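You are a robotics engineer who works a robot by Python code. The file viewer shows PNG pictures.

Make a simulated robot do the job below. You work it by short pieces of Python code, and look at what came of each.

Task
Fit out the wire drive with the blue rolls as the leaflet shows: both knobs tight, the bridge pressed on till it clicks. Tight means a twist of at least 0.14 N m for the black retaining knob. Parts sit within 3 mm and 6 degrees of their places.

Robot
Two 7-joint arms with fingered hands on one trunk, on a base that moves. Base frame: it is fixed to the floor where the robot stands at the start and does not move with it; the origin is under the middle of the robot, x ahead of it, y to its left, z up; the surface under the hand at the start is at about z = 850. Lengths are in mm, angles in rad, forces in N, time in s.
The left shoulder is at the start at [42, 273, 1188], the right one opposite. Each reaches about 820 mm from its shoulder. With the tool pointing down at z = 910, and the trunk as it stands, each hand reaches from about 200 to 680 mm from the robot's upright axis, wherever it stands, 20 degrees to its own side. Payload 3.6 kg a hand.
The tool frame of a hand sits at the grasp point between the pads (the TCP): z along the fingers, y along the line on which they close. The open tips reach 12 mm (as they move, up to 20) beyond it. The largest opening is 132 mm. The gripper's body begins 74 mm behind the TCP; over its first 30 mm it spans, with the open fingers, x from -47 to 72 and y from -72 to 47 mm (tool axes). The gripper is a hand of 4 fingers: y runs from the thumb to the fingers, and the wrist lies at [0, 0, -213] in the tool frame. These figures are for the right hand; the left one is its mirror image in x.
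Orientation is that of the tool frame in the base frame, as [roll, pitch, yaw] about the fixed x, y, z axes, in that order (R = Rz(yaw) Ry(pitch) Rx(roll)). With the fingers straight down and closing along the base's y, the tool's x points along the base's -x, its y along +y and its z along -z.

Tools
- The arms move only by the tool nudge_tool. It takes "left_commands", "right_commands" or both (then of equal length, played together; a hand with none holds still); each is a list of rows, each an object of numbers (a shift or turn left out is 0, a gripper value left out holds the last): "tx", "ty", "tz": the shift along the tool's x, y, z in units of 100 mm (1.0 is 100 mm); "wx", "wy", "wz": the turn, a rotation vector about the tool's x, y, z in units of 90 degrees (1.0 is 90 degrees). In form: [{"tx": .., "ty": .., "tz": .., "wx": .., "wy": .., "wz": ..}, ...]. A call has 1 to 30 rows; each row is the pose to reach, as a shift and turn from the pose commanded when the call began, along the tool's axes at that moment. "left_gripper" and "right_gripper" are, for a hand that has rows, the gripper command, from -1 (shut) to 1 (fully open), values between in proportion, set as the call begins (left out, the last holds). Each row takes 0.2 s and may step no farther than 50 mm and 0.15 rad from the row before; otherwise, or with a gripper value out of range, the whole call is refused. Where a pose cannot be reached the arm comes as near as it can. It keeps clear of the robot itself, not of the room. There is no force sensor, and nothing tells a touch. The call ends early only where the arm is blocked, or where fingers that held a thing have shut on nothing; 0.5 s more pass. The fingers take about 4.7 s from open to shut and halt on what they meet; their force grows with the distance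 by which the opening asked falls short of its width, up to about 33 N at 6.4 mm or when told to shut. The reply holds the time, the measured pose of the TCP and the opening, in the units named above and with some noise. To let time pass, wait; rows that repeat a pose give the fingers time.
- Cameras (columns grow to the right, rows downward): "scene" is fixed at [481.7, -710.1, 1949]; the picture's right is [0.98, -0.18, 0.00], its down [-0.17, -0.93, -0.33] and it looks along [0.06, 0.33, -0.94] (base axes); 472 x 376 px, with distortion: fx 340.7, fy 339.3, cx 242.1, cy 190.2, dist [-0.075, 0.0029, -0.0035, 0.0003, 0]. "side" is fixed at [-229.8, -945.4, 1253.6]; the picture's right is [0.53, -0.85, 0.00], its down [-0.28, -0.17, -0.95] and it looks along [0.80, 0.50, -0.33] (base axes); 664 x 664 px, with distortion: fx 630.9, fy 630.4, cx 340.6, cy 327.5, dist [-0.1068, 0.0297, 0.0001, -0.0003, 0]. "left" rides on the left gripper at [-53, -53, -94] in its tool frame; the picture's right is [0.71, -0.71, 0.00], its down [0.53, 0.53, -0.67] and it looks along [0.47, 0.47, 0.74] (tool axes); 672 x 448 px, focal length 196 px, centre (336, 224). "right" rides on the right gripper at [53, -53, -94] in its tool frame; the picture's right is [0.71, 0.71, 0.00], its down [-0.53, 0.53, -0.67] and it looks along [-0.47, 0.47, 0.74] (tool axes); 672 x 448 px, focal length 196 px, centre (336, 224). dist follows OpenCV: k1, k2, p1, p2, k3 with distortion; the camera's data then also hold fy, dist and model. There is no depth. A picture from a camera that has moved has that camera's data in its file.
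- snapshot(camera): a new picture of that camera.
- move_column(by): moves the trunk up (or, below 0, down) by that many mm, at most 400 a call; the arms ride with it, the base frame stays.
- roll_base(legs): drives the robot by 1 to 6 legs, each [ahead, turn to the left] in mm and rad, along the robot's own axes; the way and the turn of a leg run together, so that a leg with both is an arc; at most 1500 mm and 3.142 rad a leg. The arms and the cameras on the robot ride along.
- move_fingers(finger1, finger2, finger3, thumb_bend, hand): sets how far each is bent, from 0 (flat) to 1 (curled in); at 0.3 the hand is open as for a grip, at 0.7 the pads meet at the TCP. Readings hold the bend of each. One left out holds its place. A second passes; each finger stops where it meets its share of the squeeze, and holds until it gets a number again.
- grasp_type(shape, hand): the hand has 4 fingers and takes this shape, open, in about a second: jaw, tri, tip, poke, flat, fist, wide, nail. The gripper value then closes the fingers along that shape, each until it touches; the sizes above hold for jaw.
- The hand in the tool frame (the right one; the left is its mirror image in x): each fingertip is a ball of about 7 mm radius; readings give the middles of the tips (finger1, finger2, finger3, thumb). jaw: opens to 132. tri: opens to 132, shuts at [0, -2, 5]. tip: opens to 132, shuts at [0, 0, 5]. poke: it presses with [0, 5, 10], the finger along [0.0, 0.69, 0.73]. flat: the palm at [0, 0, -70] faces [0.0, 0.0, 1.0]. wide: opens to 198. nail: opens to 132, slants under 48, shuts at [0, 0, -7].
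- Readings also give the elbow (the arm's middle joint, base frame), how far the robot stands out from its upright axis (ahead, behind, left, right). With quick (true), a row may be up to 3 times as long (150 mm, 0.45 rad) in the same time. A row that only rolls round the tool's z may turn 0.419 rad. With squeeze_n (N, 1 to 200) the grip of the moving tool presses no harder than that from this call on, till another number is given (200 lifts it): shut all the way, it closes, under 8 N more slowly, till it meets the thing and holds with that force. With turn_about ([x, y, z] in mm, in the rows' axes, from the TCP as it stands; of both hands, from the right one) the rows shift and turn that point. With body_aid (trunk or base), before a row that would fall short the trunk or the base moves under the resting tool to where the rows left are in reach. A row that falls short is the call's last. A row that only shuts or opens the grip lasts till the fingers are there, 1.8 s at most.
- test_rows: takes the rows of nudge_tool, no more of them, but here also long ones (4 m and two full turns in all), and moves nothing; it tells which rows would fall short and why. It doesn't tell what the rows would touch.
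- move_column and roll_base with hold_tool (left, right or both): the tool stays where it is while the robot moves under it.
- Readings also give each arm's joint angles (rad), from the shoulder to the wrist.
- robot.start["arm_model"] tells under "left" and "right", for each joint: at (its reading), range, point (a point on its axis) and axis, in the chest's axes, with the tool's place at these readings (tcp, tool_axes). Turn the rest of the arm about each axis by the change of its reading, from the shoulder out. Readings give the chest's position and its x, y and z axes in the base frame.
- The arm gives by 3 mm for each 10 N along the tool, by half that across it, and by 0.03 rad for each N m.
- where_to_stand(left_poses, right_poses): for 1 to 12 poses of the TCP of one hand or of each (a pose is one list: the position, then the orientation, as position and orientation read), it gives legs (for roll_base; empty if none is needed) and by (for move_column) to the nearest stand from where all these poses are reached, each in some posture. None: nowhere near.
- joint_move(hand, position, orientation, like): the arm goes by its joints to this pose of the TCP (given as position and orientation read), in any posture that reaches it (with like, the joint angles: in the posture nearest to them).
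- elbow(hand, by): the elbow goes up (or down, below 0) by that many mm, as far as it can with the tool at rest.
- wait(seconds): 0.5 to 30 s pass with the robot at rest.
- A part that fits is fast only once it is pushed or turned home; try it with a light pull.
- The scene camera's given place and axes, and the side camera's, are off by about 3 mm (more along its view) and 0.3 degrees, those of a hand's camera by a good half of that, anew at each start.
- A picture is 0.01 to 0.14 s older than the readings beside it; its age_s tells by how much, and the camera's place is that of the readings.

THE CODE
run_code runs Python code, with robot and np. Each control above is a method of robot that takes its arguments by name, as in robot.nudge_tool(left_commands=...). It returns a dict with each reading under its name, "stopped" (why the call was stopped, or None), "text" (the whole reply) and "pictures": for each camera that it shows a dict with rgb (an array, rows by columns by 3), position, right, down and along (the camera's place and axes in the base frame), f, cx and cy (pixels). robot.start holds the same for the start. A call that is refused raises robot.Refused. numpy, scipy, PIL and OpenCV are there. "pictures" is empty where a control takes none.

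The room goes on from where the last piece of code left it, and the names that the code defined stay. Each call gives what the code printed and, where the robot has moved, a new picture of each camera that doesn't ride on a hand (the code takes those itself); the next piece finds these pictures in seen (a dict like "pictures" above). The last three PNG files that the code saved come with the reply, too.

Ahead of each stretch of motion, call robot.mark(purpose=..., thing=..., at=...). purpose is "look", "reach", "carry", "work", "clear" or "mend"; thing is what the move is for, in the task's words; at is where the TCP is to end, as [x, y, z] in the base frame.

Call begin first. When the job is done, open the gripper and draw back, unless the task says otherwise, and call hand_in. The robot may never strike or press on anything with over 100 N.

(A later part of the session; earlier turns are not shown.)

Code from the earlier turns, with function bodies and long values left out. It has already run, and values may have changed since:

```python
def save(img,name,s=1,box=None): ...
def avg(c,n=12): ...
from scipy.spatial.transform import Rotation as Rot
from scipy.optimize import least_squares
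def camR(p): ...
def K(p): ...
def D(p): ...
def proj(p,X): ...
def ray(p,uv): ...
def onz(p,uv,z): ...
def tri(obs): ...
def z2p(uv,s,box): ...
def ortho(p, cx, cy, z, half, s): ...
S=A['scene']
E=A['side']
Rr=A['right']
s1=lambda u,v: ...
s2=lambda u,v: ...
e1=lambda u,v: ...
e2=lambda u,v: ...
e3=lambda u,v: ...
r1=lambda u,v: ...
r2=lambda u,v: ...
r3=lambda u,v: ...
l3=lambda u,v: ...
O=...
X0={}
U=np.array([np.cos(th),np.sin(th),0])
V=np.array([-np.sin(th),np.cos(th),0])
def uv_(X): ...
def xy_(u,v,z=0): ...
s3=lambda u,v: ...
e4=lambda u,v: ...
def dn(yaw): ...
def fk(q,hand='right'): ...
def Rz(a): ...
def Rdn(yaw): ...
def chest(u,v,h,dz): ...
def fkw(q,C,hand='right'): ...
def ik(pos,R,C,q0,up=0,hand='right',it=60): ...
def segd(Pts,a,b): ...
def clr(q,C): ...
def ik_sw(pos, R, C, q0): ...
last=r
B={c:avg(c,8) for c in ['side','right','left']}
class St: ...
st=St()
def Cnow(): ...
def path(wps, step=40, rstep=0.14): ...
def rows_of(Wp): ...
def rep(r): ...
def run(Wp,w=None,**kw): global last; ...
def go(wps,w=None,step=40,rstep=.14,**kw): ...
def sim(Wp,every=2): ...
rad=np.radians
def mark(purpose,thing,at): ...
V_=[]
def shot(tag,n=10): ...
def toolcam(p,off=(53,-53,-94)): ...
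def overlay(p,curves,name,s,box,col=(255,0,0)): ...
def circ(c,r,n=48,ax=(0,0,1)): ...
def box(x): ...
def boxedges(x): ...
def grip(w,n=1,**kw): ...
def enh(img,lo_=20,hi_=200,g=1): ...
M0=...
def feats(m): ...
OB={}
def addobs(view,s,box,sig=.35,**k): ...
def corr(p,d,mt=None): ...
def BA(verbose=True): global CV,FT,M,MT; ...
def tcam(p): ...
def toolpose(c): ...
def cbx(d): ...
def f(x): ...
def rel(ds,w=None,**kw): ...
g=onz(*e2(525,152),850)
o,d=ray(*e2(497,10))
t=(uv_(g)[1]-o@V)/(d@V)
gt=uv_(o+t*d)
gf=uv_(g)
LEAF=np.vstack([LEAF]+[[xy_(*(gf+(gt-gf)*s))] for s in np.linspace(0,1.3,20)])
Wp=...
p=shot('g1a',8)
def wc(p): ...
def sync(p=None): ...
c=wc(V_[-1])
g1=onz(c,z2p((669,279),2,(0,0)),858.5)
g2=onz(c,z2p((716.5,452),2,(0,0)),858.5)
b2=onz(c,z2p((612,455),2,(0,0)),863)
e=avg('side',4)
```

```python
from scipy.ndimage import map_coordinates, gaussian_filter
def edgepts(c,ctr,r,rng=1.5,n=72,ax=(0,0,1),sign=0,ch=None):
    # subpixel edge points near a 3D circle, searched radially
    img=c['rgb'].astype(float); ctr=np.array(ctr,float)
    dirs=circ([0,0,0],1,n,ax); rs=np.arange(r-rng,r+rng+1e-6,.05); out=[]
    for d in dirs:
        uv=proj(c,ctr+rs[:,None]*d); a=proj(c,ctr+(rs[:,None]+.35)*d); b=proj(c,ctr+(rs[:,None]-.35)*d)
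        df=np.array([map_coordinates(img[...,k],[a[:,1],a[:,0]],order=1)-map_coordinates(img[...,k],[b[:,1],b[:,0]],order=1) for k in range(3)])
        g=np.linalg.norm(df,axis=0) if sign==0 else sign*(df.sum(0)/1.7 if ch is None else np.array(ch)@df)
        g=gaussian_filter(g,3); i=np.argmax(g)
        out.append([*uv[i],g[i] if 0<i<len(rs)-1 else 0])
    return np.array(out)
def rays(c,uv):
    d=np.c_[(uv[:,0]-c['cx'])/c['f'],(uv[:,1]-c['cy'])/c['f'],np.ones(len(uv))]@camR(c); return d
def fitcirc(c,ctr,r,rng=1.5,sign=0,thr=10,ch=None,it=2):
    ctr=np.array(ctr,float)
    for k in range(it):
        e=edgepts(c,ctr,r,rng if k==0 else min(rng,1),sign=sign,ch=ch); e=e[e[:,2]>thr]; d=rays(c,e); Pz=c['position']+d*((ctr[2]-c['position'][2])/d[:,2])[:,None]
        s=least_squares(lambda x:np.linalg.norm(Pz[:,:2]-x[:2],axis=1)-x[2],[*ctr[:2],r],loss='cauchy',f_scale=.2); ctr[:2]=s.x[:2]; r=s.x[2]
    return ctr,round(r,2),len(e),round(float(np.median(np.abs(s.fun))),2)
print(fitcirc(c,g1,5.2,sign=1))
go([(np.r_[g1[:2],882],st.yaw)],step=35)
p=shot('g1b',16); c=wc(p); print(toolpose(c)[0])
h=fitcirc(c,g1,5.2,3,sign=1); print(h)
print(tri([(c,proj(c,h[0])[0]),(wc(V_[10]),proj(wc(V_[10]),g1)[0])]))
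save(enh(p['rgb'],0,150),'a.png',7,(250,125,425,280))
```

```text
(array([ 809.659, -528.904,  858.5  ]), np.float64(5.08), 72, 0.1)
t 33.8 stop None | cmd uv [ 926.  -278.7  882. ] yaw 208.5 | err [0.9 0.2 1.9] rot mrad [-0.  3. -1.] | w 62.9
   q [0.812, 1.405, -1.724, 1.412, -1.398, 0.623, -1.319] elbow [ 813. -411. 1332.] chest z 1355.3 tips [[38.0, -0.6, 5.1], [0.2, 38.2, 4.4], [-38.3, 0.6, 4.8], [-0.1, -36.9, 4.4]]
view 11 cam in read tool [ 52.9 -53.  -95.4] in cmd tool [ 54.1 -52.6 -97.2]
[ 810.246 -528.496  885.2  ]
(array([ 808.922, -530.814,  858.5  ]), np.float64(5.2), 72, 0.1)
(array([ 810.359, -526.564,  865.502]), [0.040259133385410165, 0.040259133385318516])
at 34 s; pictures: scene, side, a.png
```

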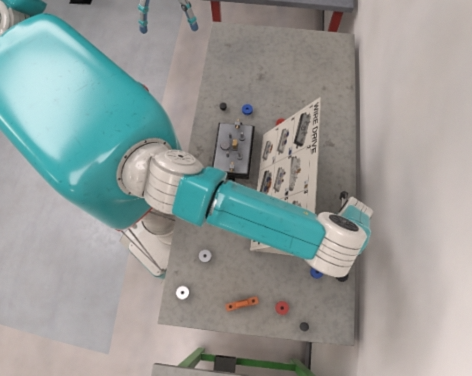

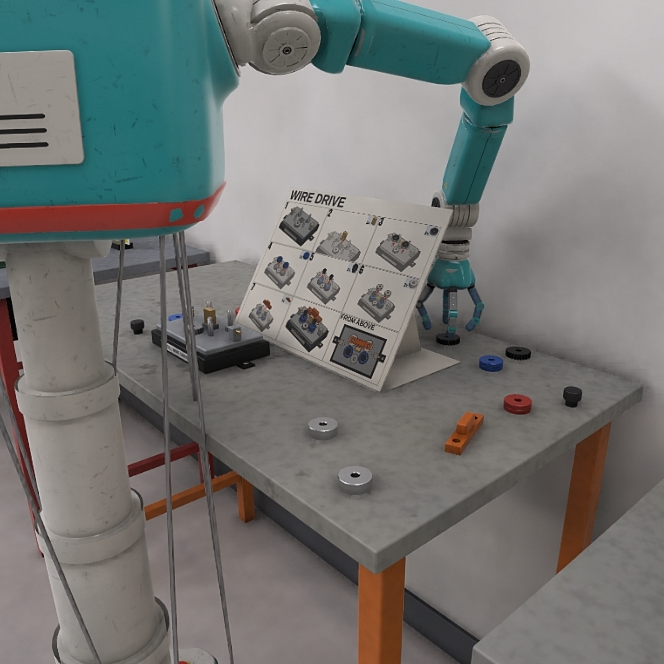

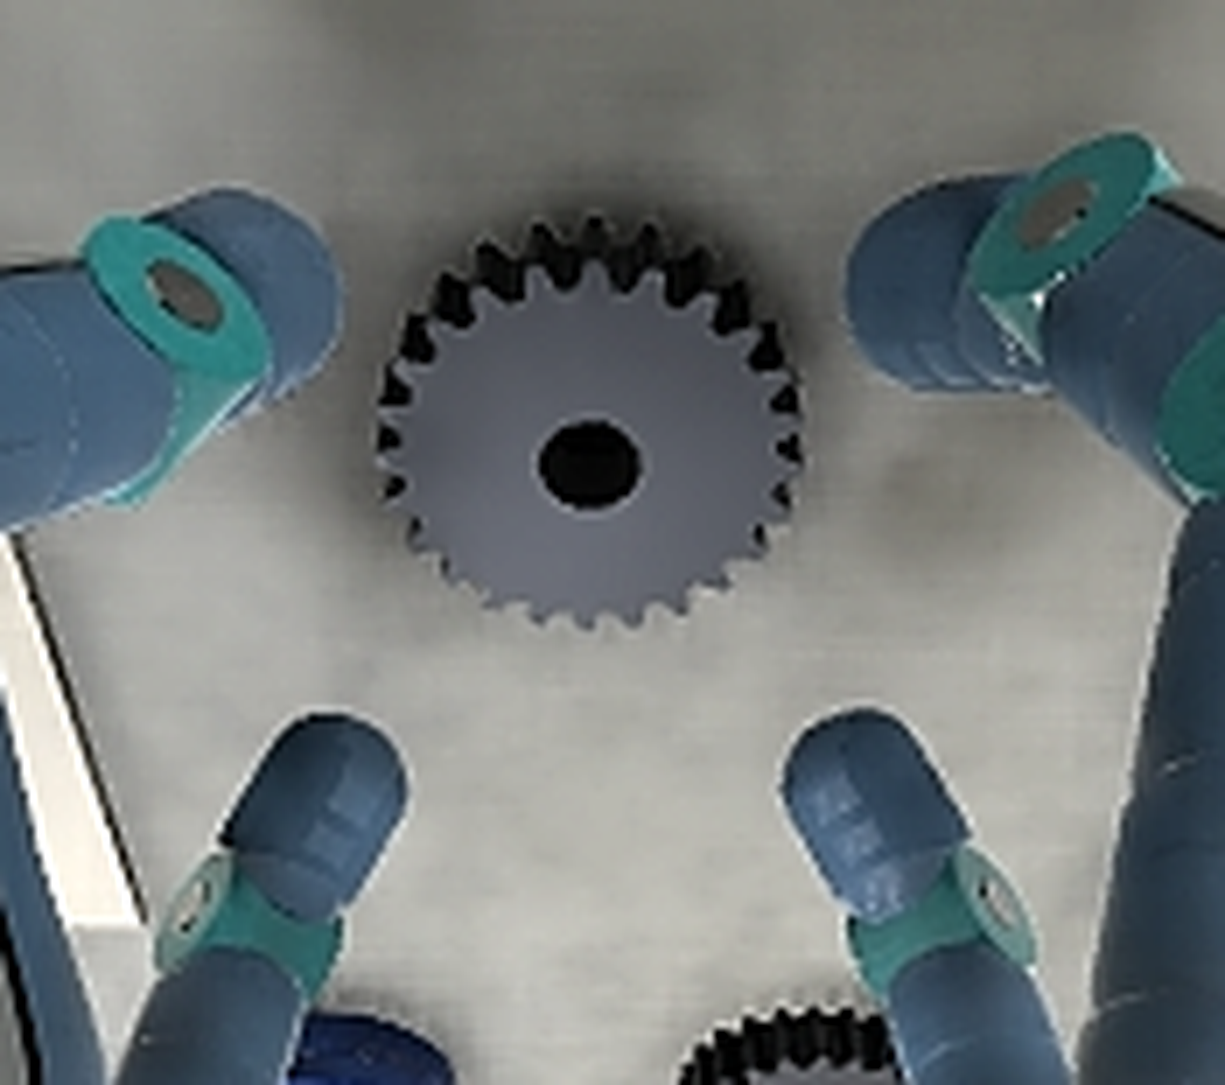

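```python
NOM=np.array([53.3,-53.3,-94.45])
def fused(p):
    rd=p['rd']; R1=Rot.from_euler('xyz',rd['right_orientation']).as_matrix(); R2=camR(p).T@camR(toolcam(p))
    R=Rot.from_matrix([R1,R2]).mean().as_matrix(); pos=(p['position']+np.array(rd['right_position'])+R@NOM)/2
    Rc=camR(toolcam(p))@R.T; return dict(p,position=pos,right=Rc[0],down=Rc[1],along=Rc[2])
def wc(p): return corr(fused(p),np.zeros(6),MT)
def tcam(p): return corr(toolcam(p,NOM),np.zeros(6),MT)
Rr['rd']={k:v for k,v in robot.start.items() if k!='pictures'}
FIX={'E':E,'S':S}
def basecam(v): return FIX[v] if v in FIX else fused(Rr if v=='R0' else V_[v])
parts=dict(sil1='hs',sil2='hs',red='hb',blue1='hb',blue2='hb',gear1='hg',gear2='hg',knob1='hk',knob2='hk',brA='hr',brB='hr')
for k,hn in parts.items():
    M0[k+'x'],M0[k+'y']=X0[k][:2]; M0[hn]=X0[k][2]
    for cam,uv in O[k]:
        v='S' if cam is S else 'E' if cam is E else 'R0'; OB.setdefault(v,{})[k]=(np.array(uv),.35)
M0['tz']=850;M0['gR']=21.7
feats0=feats
def feats(m):
    F=feats0(m)
    for k,hn in parts.items(): F[k]=np.array([m[k+'x'],m[k+'y'],m[hn]])
    F['g1t']=F['gear1']+m['gR']*V+.3*U; F['g1b']=np.r_[F['g1t'][:2],m['tz']]
    return F
addobs('S',9,(190,90),.4,pinL=(468,388),pinion=(313,497),boltR=(371,818),noR=(374,735),niR=(383,647))
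addobs('R0',8,(300,160),.5,pinL=(472,680),pinR=(377,540),pinion=(573,499),boltR=(314,201),shR=(500,480),shL=(581,617),lugNR=(337,154),lugFR=(268,187))
addobs(9,4,(170,0),.5,pinL=(573,476),pinR=(851,765),shR=(696,857),pinion=(547,747),boltL=(227,129),lugFL=(215,10),lugNL=(157,138),niL=(378,399),noL=(162,191),colL=(591,427))
addobs(10,2,(0,0),.5,gear2=(716.5,452),blue2=(612,455))
OB[10]['gear1']=(proj(corr(V_[10],np.zeros(6),MT),[809.659,-528.904,858.5])[0],.2)
OB[11]={'gear1':(proj(c,h[0])[0],.2)}
addobs(11,7,(250,125),.4,g1t=(594,259),g1b=(594,216))
def BA(verbose=True):
    global M,MT,CV,FT
    ks=list(M0); vs=list(OB); n=len(ks); bc={v:basecam(v) for v in vs}
    def un(x):
        m=dict(zip(ks,x[:n])); mt=x[n:n+7]
        return m,mt,{v:corr(bc[v],x[n+7+6*i:n+13+6*i],None if v in FIX else mt) for i,v in enumerate(vs)}
    tcn=toolcam(V_[2]); tips=[[34,0,5],[0,34,5],[-34,0,5],[0,-34,5]]; tipuv=proj(tcn,tips)+np.array([[-2.1,-1.6],[-1.6,-.7],[-1.5,-.7],[-2.2,-1.4]]); tn=toolcam(V_[2],NOM)
    def f(x):
        m,mt,cv=un(x); F=feats(m); r=[mt/[1.5,1.5,1.5,3,3,3,2]]
        r.append((proj(corr(tn,np.zeros(6),mt),tips)-tipuv).ravel()/.7)
        for i,v in enumerate(vs):
            r.append(x[n+7+6*i:n+13+6*i]/([4,4,4,5,5,5] if v in FIX else [.5,.5,.5,1,1,1]))
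            names=list(OB[v]); uv=proj(cv[v],[F[k] for k in names])
            r.append(((uv-[OB[v][k][0] for k in names])/np.array([OB[v][k][1] for k in names])[:,None]).ravel())
        return np.concatenate(r)
    s=least_squares(f,np.r_[[M.get(k,M0[k]) for k in ks],np.zeros(7+6*len(vs))],loss='soft_l1',f_scale=2,x_scale='jac',max_nfev=30)
    M,MT,CV=un(s.x); FT=feats(M); sd=np.sqrt(np.diag(np.linalg.inv(s.jac.T@s.jac)))
    if verbose:
        print({k:(round(float(M[k]),2),round(float(sd[i]),2)) for i,k in enumerate(ks)},'psi',np.degrees(M['psi'])); print('mount',MT,sd[n:n+7])
        for i,v in enumerate(vs):
            print(v,s.x[n+7+6*i:n+13+6*i].round(1),{k:(proj(CV[v],FT[k])[0]-OB[v][k][0]).round(1).tolist() for k in OB[v] if np.abs(proj(CV[v],FT[k])[0]-OB[v][k][0]).max()>.6})
import time; t0=time.time(); BA(); print(time.time()-t0)
tp,tR=toolpose(CV[11]); print(tp,FT['gear1']-tp)
e=avg('side',4); ec=dict(CV['E'],rgb=enh(e['rgb'],0,170))
overlay(ec,[circ(tp+tR@t,7,24,tp-ec['position']) for t in np.array(last['right_fingertips'])]+[circ(FT['gear1'],21.7),circ(np.r_[FT['gear1'][:2],M['tz']],21.7)],'a.png',14,(405,295,495,355))
```

```text
{'X': (551.36, 0.39), 'Y': (-179.35, 0.35), 'Z': (889.77, 0.82), 'psi': (-0.29, 0.0), 'pu': (20.58, 0.19), 'pv': (35.83, 0.16), 'ph': (37.95, 0.59), 'ch': (8.83, 0.7), 'su': (-20.8, 0.27), 'sv': (35.97, 0.23), 'sh': (31.62, 0.6), 'ox': (9.16, 0.14), 'oy': (13.02, 0.14), 'kh': (8.66, 0.52), 'ix': (6.36, 0.14), 'iy': (10.99, 0.14), 'bu': (-0.01, 0.24), 'bv': (111.75, 0.37), 'bh': (-33.8, 0.74), 'n1': (64.19, 0.26), 'n2': (99.89, 0.35), 'nh': (16.53, 0.57), 'gu': (-33.81, 0.35), 'gh': (12.66, 0.59), 'lu': (11.77, 0.17), 'lv': (121.27, 0.37), 'lh': (-36.96, 0.67), 'sil1x': (393.92, 0.69), 'sil1y': (-525.39, 0.62), 'hs': (862.79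, 1.02), 'sil2x': (309.1, 1.04), 'sil2y': (-626.18, 0.91), 'redx': (601.34, 0.87), 'redy': (-724.46, 0.78), 'hb': (863.45, 0.89), 'blue1x': (625.21, 1.16), 'blue1y': (-17.49, 1.28), 'blue2x': (731.79, 0.81), 'blue2y': (-638.63, 0.75), 'gear1x': (809.79, 0.43), 'gear1y': (-528.55, 0.54), 'hg': (860.94, 1.0), 'gear2x': (807.15, 0.77), 'gear2y': (-661.9, 0.85), 'knob1x': (538.47, 1.3), 'knob1y': (4.3, 1.57), 'hk': (873.7, 0.92), 'knob2x': (654.09, 0.99), 'knob2y': (-790.3, 0.88), 'brAx': (447.84, 1.09), 'brAy': (-692.66, 0.86), 'hr': (860.72, 0.94), 'brBx': (519.86, 0.83), 'brBy': (-688.8, 0.74), 'tz': (851.54, 1.4), 'gR': (21.82, 0.35)} psi -16.54965816622264
mount [ 0.579  0.986  0.13   4.905 -0.65  -0.221 -1.145] [0.404 0.384 0.557 1.727 1.338 1.531 1.769]
1 [ 0.  -0.2 -0.3  0.2  0.1 -0.2] {'noR': [-0.9, 0.0], 'lugNL': [0.7, 0.0]}
5 [-0.3 -0.3  0.4  0.4 -0.2  0.2] {'colL': [0.1, 0.8], 'shL': [0.4, -1.5], 'oNL': [-0.7, -0.0]}
E [ 1.6  1.3 -1.  -2.6  2.2  1.2] {'pinR': [-0.5, -0.8], 'colL': [-0.2, 0.7], 'pinion': [0.8, -0.2]}
2 [ 0.2  0.2 -0.4 -0.4  0.1 -0.1] {'pinion': [-0.8, -1.3], 'sbL': [1.2, 0.7]}
S [ 0.7  2.  -5.8 -0.   0.   1. ] {}
R0 [-0.1 -0.   0.9 -0.3  0.2  0.3] {'shL': [0.6, 1.2]}
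9 [ 0.1 -0.1 -0.1  0.  -0.2 -0.1] {'pinL': [0.8, -0.8]}
10 [ 0.2 -0.  -0.   0.   0.2 -0.2] {}
11 [-0.1  0.3 -0.2 -0.2 -0.1 -0. ] {}
1.9079639911651611
[ 810.207 -528.425  884.153] [ -0.417  -0.13  -23.208]
at 34 s; pictures: a.png
```

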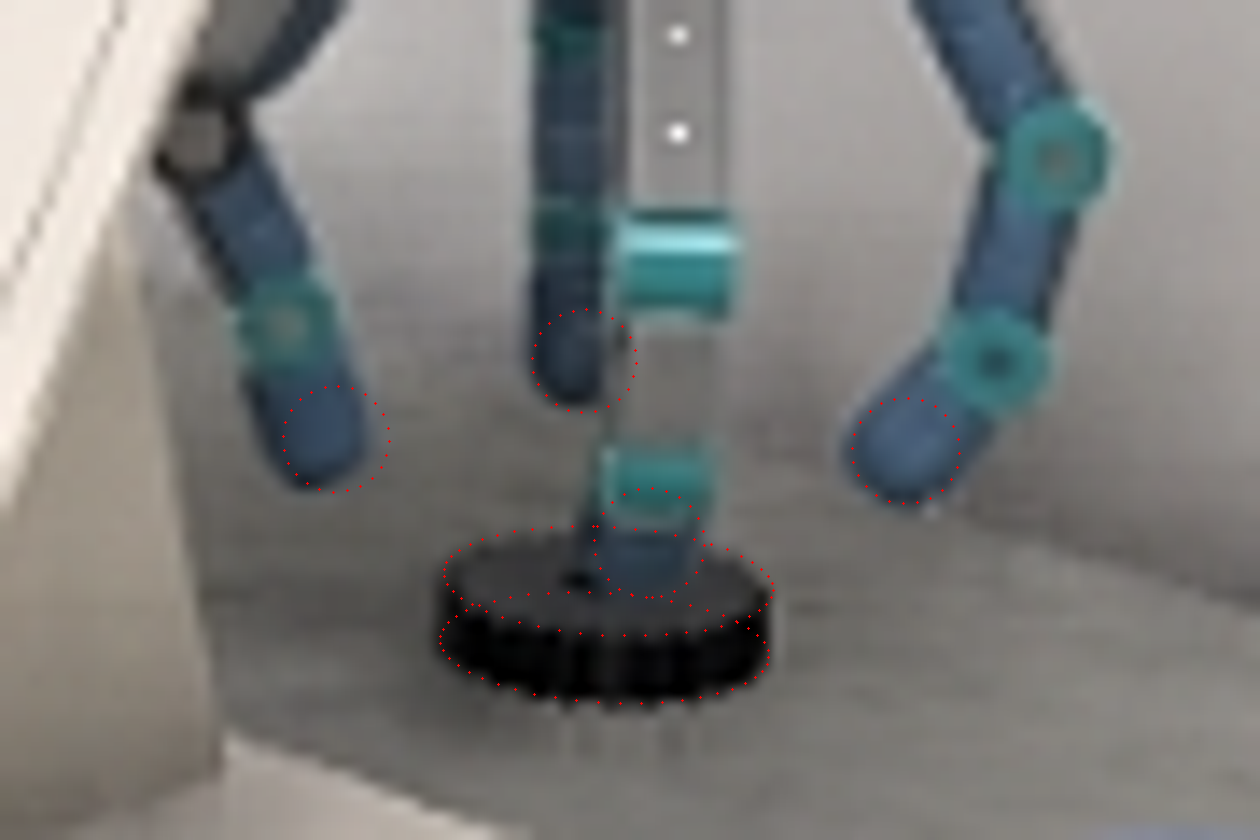

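```python
st.p=tp.copy()
go([(st.p+[0,-.6,-21],st.yaw)],step=12,w=54)
p=shot('g1c',6)
grip(33,squeeze_n=15)
p=shot('g1d',12); save(enh(p['rgb'],0,150),'a.png',7,(250,125,425,280))
for v in V_[-2:]: print(fitcirc(tcam(v),[0,0,2.5],5.1,3,sign=1))
e=avg('side',4); save(enh(e['rgb'],0,170),'b.png',14,(405,295,495,355))
```

```text
t 34.7 stop None | cmd uv [ 926.6 -278.7  863.2] yaw 208.5 | err [ 0.4  1.3 -1.6] rot mrad [ 0.  3. -1.] | w 50.8
   q [0.777, 1.349, -1.717, 1.346, -1.384, 0.599, -1.34] elbow [ 815. -404. 1312.] chest z 1355.3 tips [[28.1, -0.1, 3.7], [-0.3, 27.9, 4.3], [-28.6, -0.5, 3.6], [0.2, -31.3, 4.6]]
view 12 cam in read tool [ 52.2 -53.7 -97.2] in cmd tool [ 53.4 -54.4 -95.6]
t 35.8 stop None | cmd uv [ 926.6 -278.7  863.2] yaw 208.5 | err [ 0.5  1.4 -1.8] rot mrad [ 0.  3. -1.] | w 38.6
   q [0.777, 1.349, -1.717, 1.346, -1.384, 0.597, -1.34] elbow [ 815. -404. 1312.] chest z 1355.3 tips [[25.0, 0.7, 5.3], [-0.3, 25.5, 5.8], [-24.8, -0.3, 4.9], [-0.6, -24.7, 5.2]]
view 13 cam in read tool [ 52.1 -53.7 -97.3] in cmd tool [ 53.5 -54.5 -95.5]
(array([ 0.312, -0.238,  2.5  ]), np.float64(5.1), 72, 0.09)
(array([-0.026,  0.75 ,  2.5  ]), np.float64(5.11), 72, 0.09)
at 36 s; pictures: scene, side, a.png, b.png
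```

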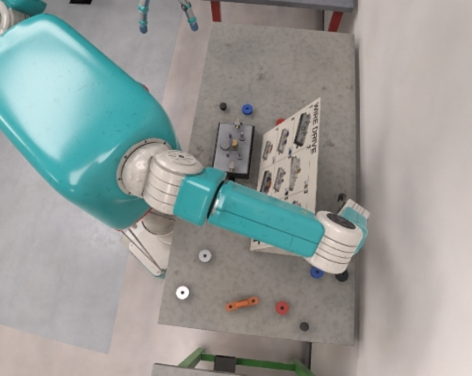

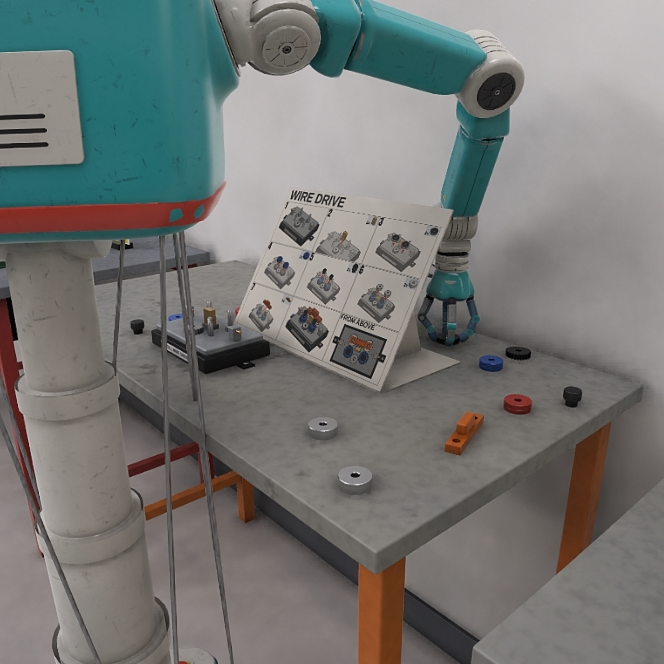

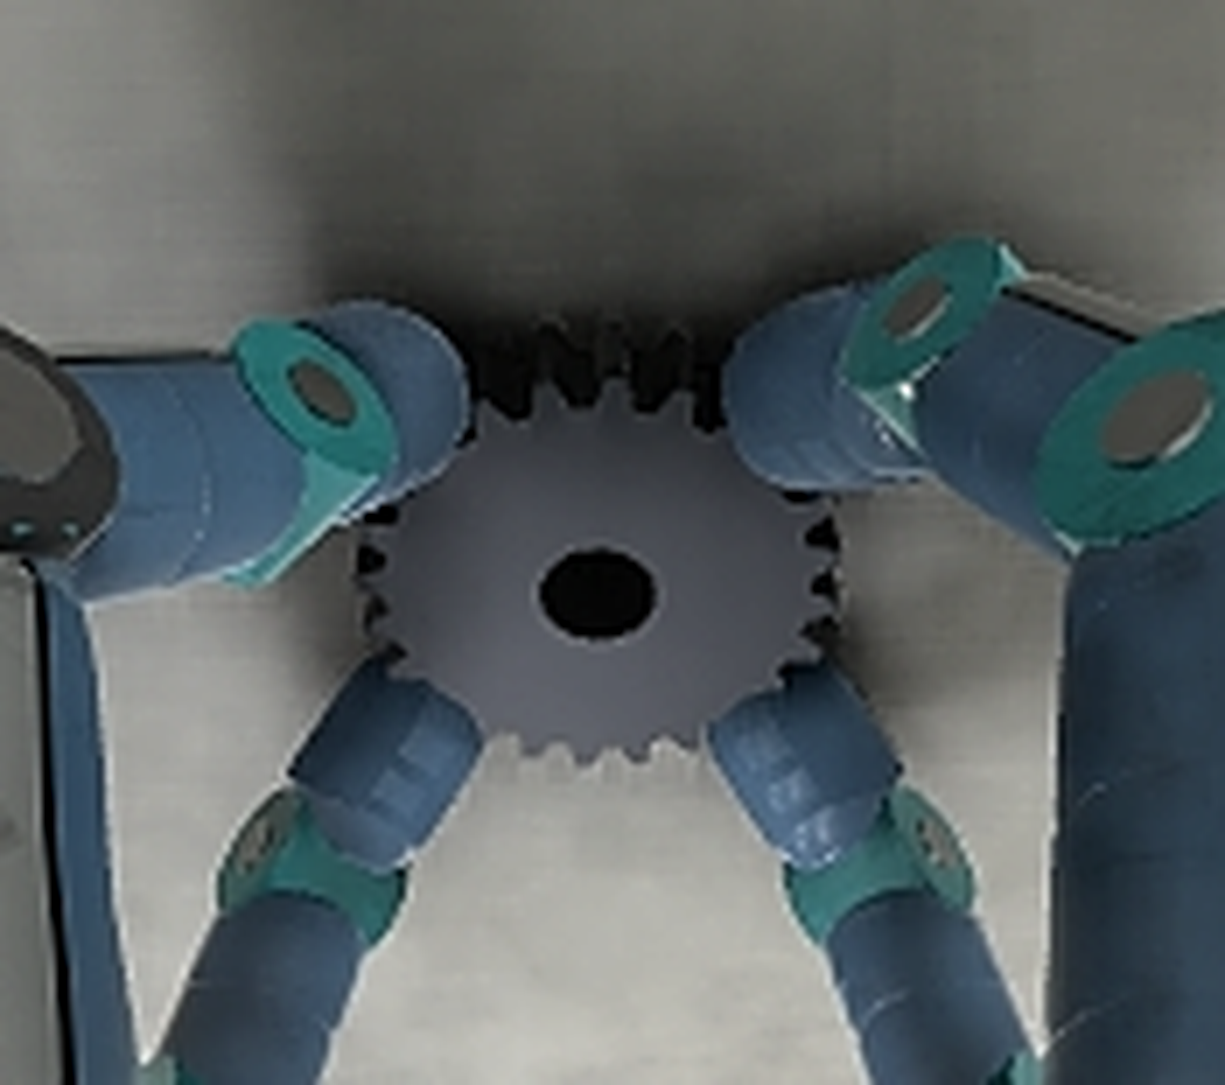

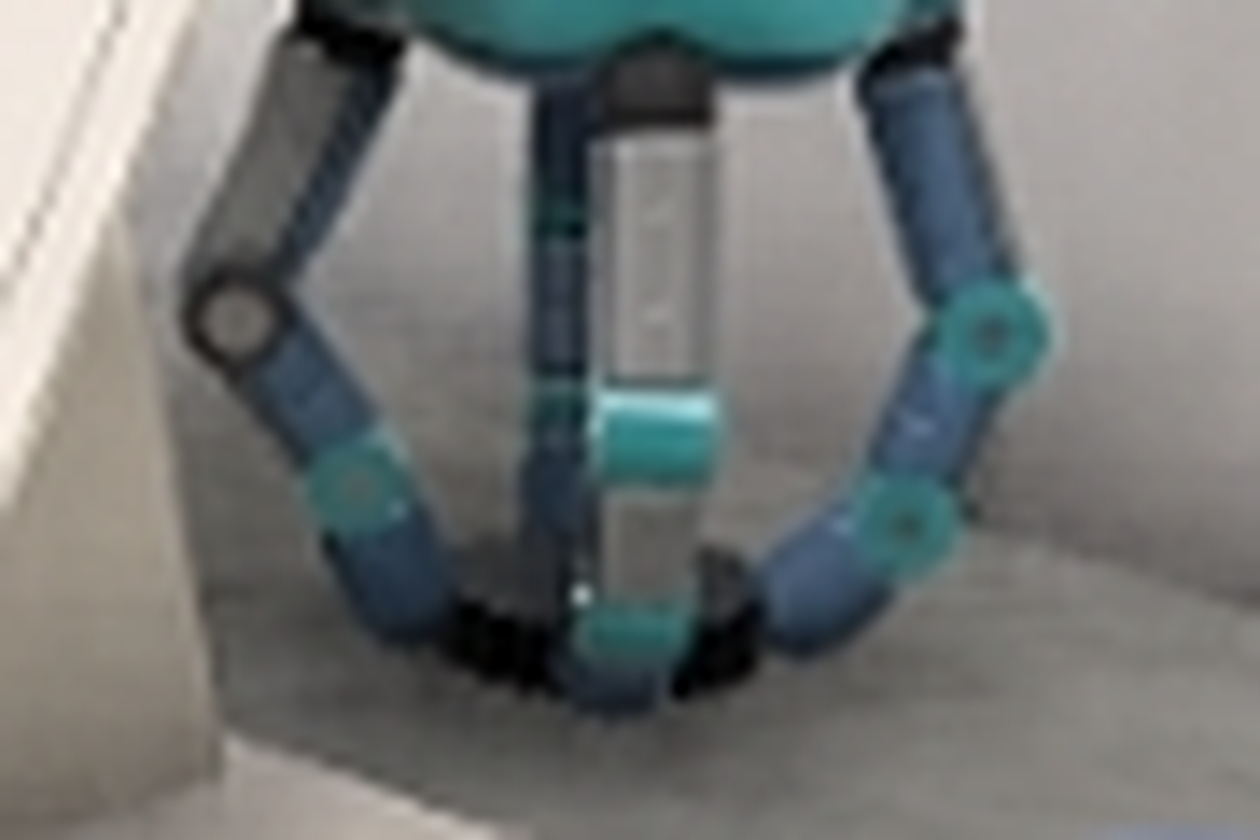

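```python
def sd_cyl(Pn,c,r,h0,h1):
    d=np.c_[np.linalg.norm(Pn[:,:2]-c,axis=1)-r,np.maximum(h0-Pn[:,2],Pn[:,2]-h1)]; return np.linalg.norm(np.maximum(d,0),axis=1)+np.minimum(d.max(1),0)
def sd_box(Pn,lo_,hi_):
    d=np.maximum(np.array(lo_)-Pn,Pn-np.array(hi_)); return np.linalg.norm(np.maximum(d,0),axis=1)+np.minimum(d.max(1),0)
OBS={'pinion':('c',(-33.8,0),17.5,0,10),'pbolt':('c',(-33.8,0),5,0,13),'brass':('b',(-6.3,-11,0),(6.3,11,35.5)),'sock':('b',(-9.2,-13,0),(9.2,13,9))}
for s_,n_ in [(1,'L'),(-1,'R')]:
    OBS['pin'+n_]=('c',(20.7,s_*36),5,0,38); OBS['col'+n_]=('c',(20.7,s_*36),11,0,10); OBS['sh'+n_]=('c',(-20.8,s_*36),5,0,32)
    OBS['noz'+n_]=('b',(-2.8,min(s_*64,s_*100),13.5),(2.8,max(s_*64,s_*100),19.5)); OBS['blk'+n_]=('b',(-9,min(s_*75,s_*89),0),(9,max(s_*75,s_*89),25))
def fingerpts(rt):
    out=[]
    for i,d in enumerate([(1,0),(0,1),(-1,0),(0,-1)]):
        J=np.array([(rt,5),(rt+13,-6),(48.7+.72*(rt-25),-31),(34,-72)] if i<3 else [(rt,5),(rt+6.5,-9),(46+.72*(rt-25),-31),(34,-72)])
        L=np.vstack([np.linspace(J[k],J[k+1],8) for k in range(3)]); out.append(np.c_[L[:,0]*d[0],L[:,0]*d[1],L[:,1]])
    return np.vstack(out)
def fclear(c,z,yaw,rts):
    Pn=np.vstack([fingerpts(rt) for rt in rts])@Rdn(yaw-M['psi']).T+[*c,z]
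    d={k:(sd_cyl if o[0]=='c' else sd_box)(Pn,*o[1:]).min()-7.5 for k,o in OBS.items()}; k=min(d,key=d.get); return round(float(d[k]),1),k
for n_,c_ in [('L',(-20.8,36)),('R',(-20.8,-36))]:
    for hb in [10,12,14,17,20]:
        res=[(fclear(c_,hb+12,rad(y),[25,29]),y) for y in range(50,340,2)]
        best=[res[i] for i in range(1,len(res)-1) if res[i][0][0]>=res[i-1][0][0] and res[i][0][0]>res[i+1][0][0] and res[i][0][0]>-1]
        print(n_,hb,best)
```

```text
L 10 []
L 12 [((-0.1, 'pbolt'), 146)]
L 14 [((1.0, 'nozL'), 144)]
L 17 [((-0.6, 'blkL'), 58), ((1.3, 'pinL'), 144), ((0.2, 'blkL'), 230), ((0.2, 'blkL'), 320)]
L 20 [((2.7, 'pinL'), 142), ((2.4, 'blkL'), 230), ((2.4, 'blkL'), 320)]
R 10 []
R 12 []
R 14 []
R 17 [((0.1, 'nozR'), 98), ((0.1, 'nozR'), 188), ((0.1, 'nozR'), 278)]
R 20 [((2.3, 'blkR'), 96), ((2.3, 'blkR'), 186), ((2.3, 'blkR'), 276)]
at 36 s; pictures: none, as the robot has not moved
```

```python
def ring(c,ctr,r,n=720):
    a=np.linspace(0,2*np.pi,n,endpoint=False); uv=proj(c,np.array(ctr)+r*np.c_[np.cos(a),np.sin(a),0*a])
    return a,map_coordinates(c['rgb'].astype(float).mean(2),[uv[:,1],uv[:,0]],order=1)
def phase(c,ctr,r,N,a0,half):
    a,g=ring(c,ctr,r); d=(a-rad(a0)+np.pi)%(2*np.pi)-np.pi; w=np.where(np.abs(d)<rad(half),np.cos(d/rad(half)*np.pi/2)**2,0); g=g-(g*w).sum()/w.sum()
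    z=(g*w*np.exp(1j*N*a)).sum()/w.sum(); return round(np.degrees(np.angle(z))/N,1),round(abs(z),1)
pc=np.r_[FT['pinion'][:2],M['Z']+10]
for N in (18,19,20,21): print(N,phase(CV[9],pc,16.2,N,20,70),phase(CV[1],pc,16.2,N,10,60))
save(np.hstack([ortho(CV[9],*pc,25,12),ortho(CV[1],*pc,25,12)]),'a.png')
print('gear tool phase',phase(tcam(V_[-1]),[0,.75,2.5],20.5,24,-45,28))
for n_ in 'LR':
    d=FT['sh'+n_]-pc; print(n_,np.degrees(np.arctan2(d[1],d[0])),np.linalg.norm(d[:2]))
```

```text
18 (np.float64(0.1), np.float64(26.2)) (np.float64(-0.3), np.float64(38.7))
19 (np.float64(0.7), np.float64(22.9)) (np.float64(0.2), np.float64(36.3))
20 (np.float64(1.4), np.float64(17.2)) (np.float64(0.7), np.float64(29.3))
21 (np.float64(2.3), np.float64(10.8)) (np.float64(1.1), np.float64(19.9))
gear tool phase (np.float64(4.0), np.float64(6.7))
L 53.56064247203748 38.25186387586622
R -86.65995880448277 38.25186387586622
at 36 s; pictures: a.png
```

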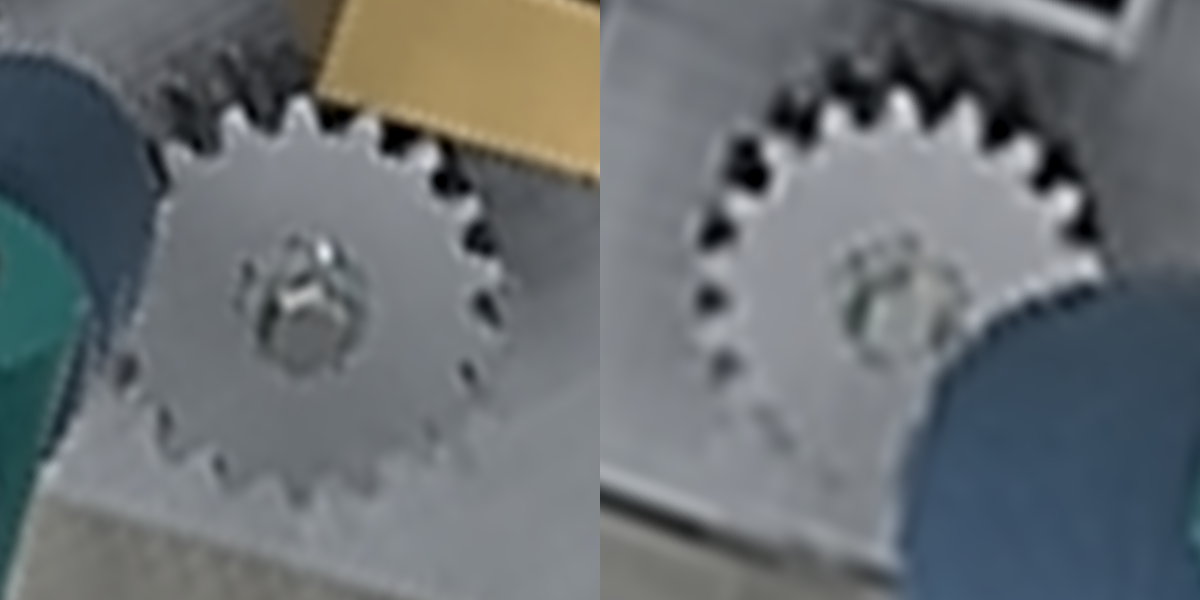

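```python
tg=np.r_[FT['shR'][:2],0]; print(tg)
mark('carry','black gear',tg+[0,0,920])
go([(xy_(927,-278,960),st.yaw),(xy_(922,-277,1112),st.yaw),(xy_(820,-215,1174),rad(202)),(xy_(670,-115,1120),rad(194)),(tg+[2,-2,990],rad(188)),(tg+[0,0,955],rad(188))],step=42)
p=shot('gR1',16); c=wc(p); print(toolpose(c)[0]-tg)
print(fitcirc(tcam(p),[0,0,2.5],5.1,3,sign=1))
save(p['rgb'],'a.png',2)
def dcurves(m=None):
    m=m or M; F=feats(m); cs=[[F[k] for k in feats0(m)]]
    for n in 'LR': cs+=[circ(F['pin'+n],3.8,16),circ(F['col'+n],11,30),circ(F['sb'+n],5,16),circ(F['sh'+n],3,12),circ(F['bolt'+n],5,16)]
    return cs
overlay(c,dcurves(),'b.png',5,(200,0,480,260))
```

```text
[ 521.179 -207.909    0.   ]
t 40.4 stop None | cmd uv [558.7 -52.3 955. ] yaw 188.0 | err [0.4 1.2 0.6] rot mrad [-3. -0.  1.] | w 38.6
   q [1.112, 0.738, -1.651, 2.119, -2.11, 1.265, 0.644] elbow [ 783. -205. 1274.] chest z 1355.2 tips [[25.0, 0.7, 5.3], [-0.3, 25.5, 5.8], [-24.8, -0.3, 4.9], [-0.6, -24.7, 5.2]]
view 14 cam in read tool [ 53.5 -53.3 -94.7] in cmd tool [ 54.  -54.7 -95.2]
[  0.54    1.22  955.715]
(array([-0.385,  1.128,  2.5  ]), np.float64(4.81), 67, 0.14)
at 40 s; pictures: scene, side, a.png, b.png
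```

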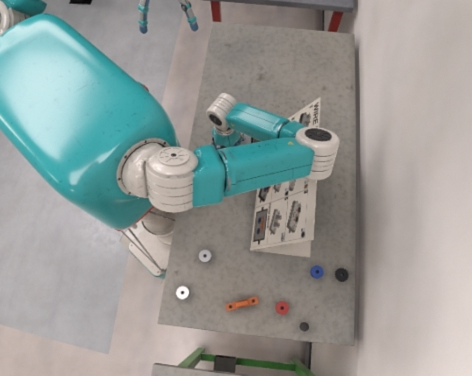

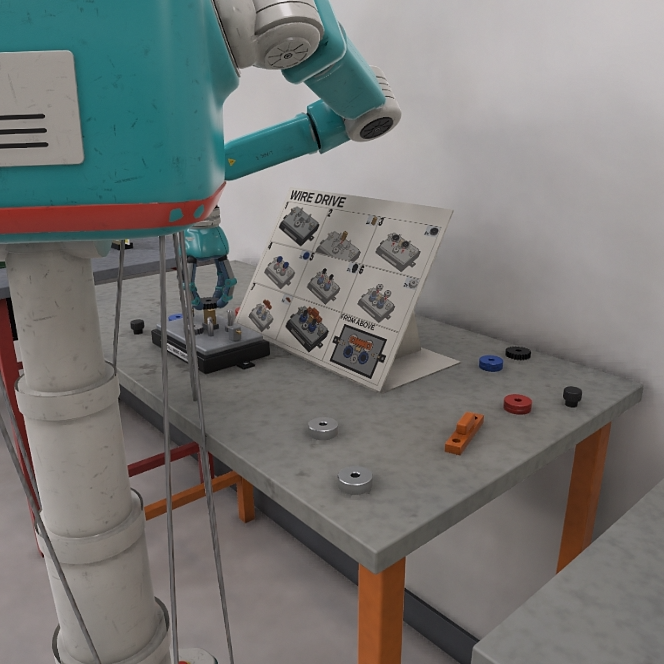

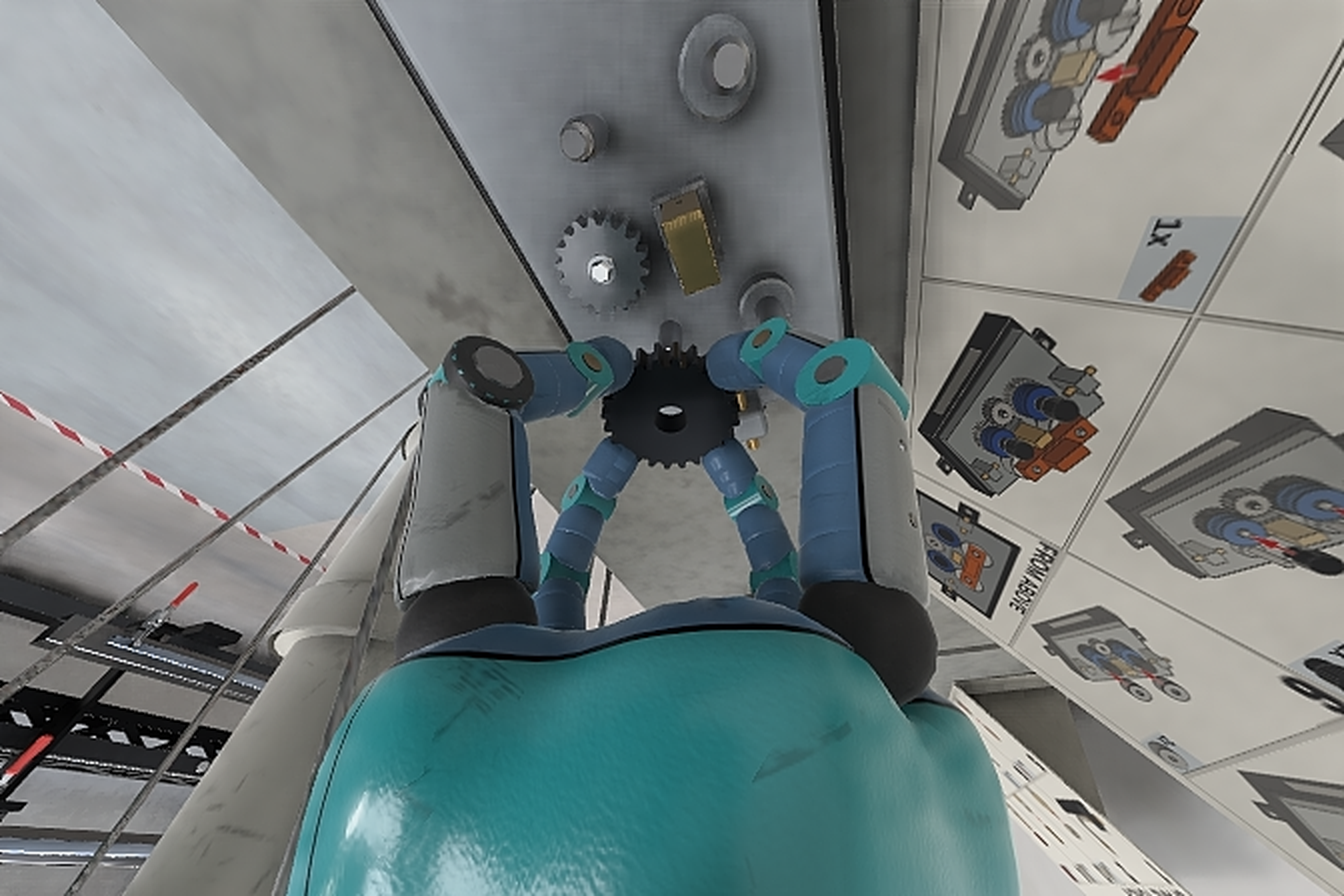

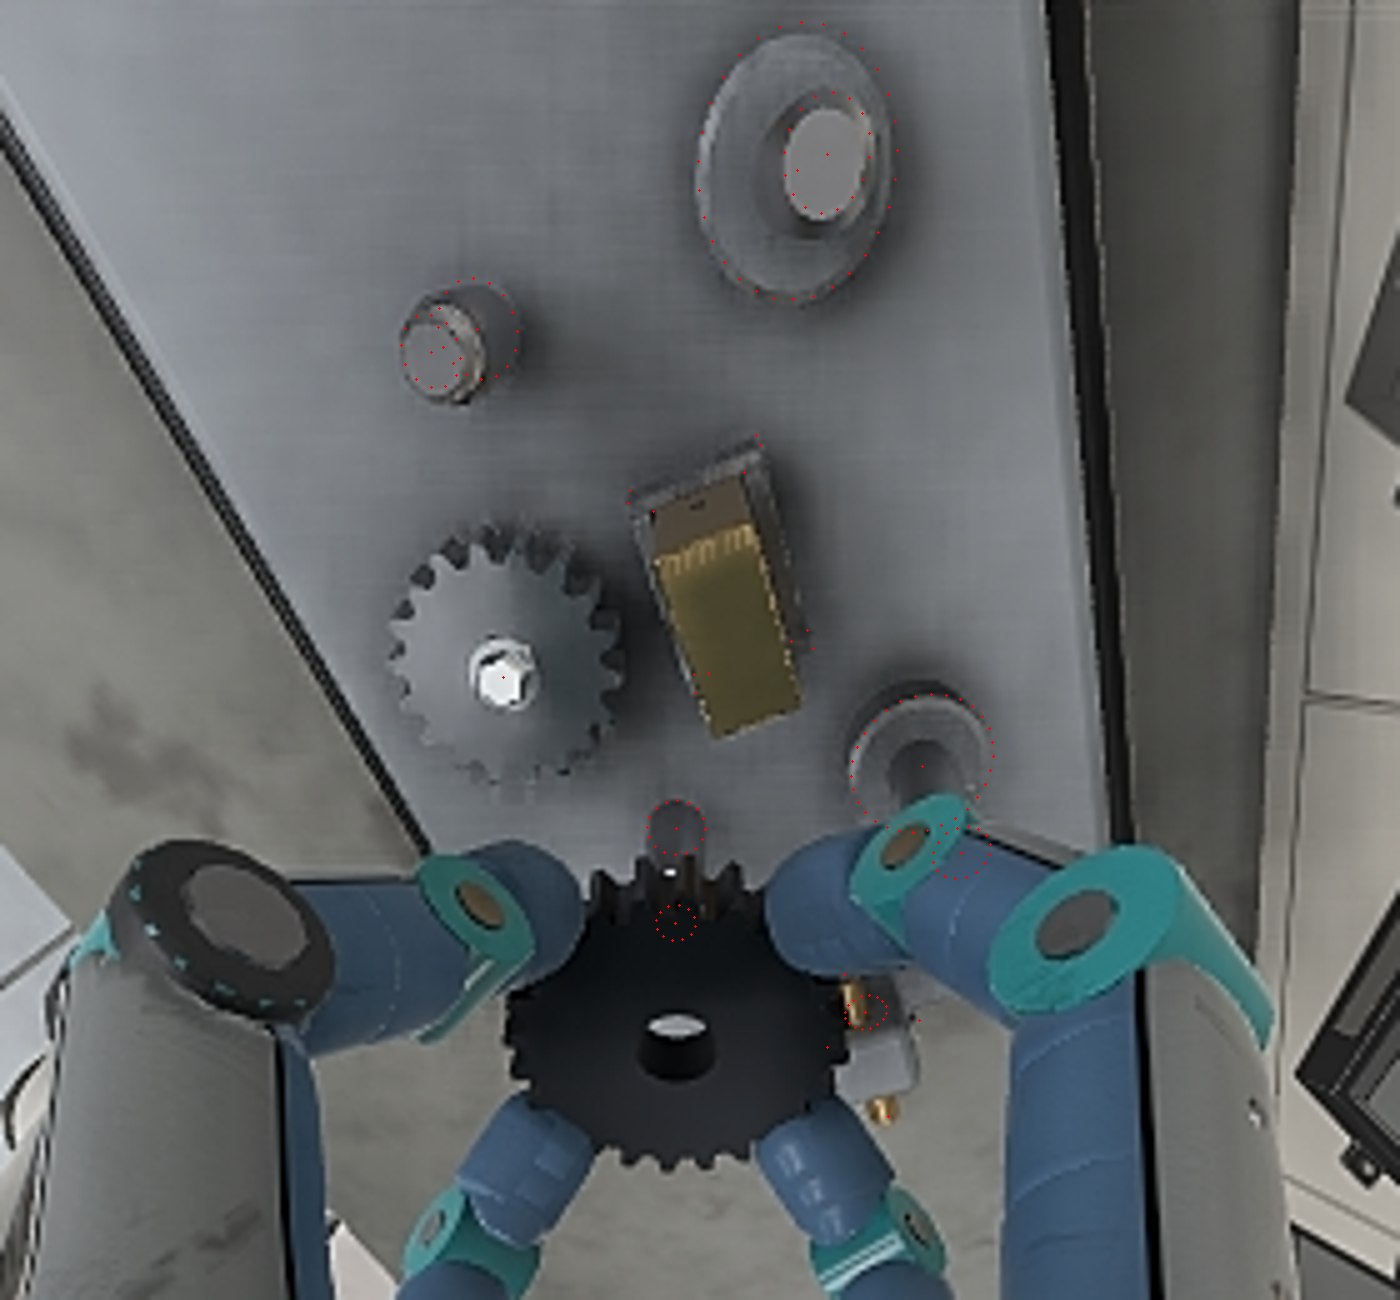

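```python
addobs(14,5,(200,0),.4,pinL=(824,163),colL=(794,168),shL=(431,357),pinion=(503,680),colR=(920,766),sbR=(676,829),oFL=(763,450),oNL=(632,510))
BA(False); print({k:round(M[k],2) for k in 'X Y Z pu pv ph ch su sv sh gu tz hg hb hs hk hr'.split()},MT)
tp,tR=toolpose(CV[14]); tc=tcam(V_[14]); hole=onz(tc,(334.9,208.9),2.8); print(hole)
gb=tp+tR@(hole+[0,0,10]); d=FT['shR']-gb; print(tp,d)
st.p=tp.copy()
rel([(d[0]*.6,d[1]*.6,-8),(d[0],d[1],-15),(d[0],d[1],-19),(d[0],d[1],-22),(d[0],d[1],-25),(d[0],d[1],-28)])
p=shot('gR2',16); c=wc(p); print(toolpose(c)[0])
overlay(dict(c,rgb=enh(p['rgb'],0,200,.7)),dcurves(),'b.png',5,(200,0,480,260))
def side(name,box=(180,285,250,346),s=16,cur=None):
    e=avg('side',4); ec=dict(CV['E'],rgb=enh(e['rgb'],0,200,.8)); overlay(ec,cur or [[FT['shR'],FT['shL'],FT['pinL'],FT['pinR']]],name,s,box); return e
side('a.png');
```

```text
{'X': np.float64(551.52), 'Y': np.float64(-179.43), 'Z': np.float64(889.86), 'pu': np.float64(20.35), 'pv': np.float64(35.83), 'ph': np.float64(37.75), 'ch': np.float64(8.45), 'su': np.float64(-20.97), 'sv': np.float64(35.93), 'sh': np.float64(31.66), 'gu': np.float64(-34.03), 'tz': np.float64(851.61), 'hg': np.float64(861.0), 'hb': np.float64(863.52), 'hs': np.float64(862.87), 'hk': np.float64(873.76), 'hr': np.float64(860.78)} [ 0.757  0.85   0.019  5.666 -0.548 -0.323 -0.724]
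[0.218 0.512 2.8  ]
[ 521.891 -206.543  955.787] [ -0.999  -0.855 -21.468]
t 41.9 stop None | cmd uv [558.3 -51.9 927.8] yaw 188.0 | err [-0.1 -1.1 -0.9] rot mrad [-3.  2.  1.] | w 38.6
   q [1.061, 0.707, -1.679, 2.056, -2.166, 1.232, 0.63] elbow [ 775. -204. 1254.] chest z 1355.2 tips [[25.0, 0.7, 5.3], [-0.3, 25.5, 5.8], [-24.8, -0.3, 4.9], [-0.6, -24.7, 5.2]]
view 15 cam in read tool [ 52.6 -53.9 -97.2] in cmd tool [ 52.5 -53.1 -96.1]
[ 520.512 -208.255  928.254]
at 42 s; pictures: scene, side, b.png, a.png
```

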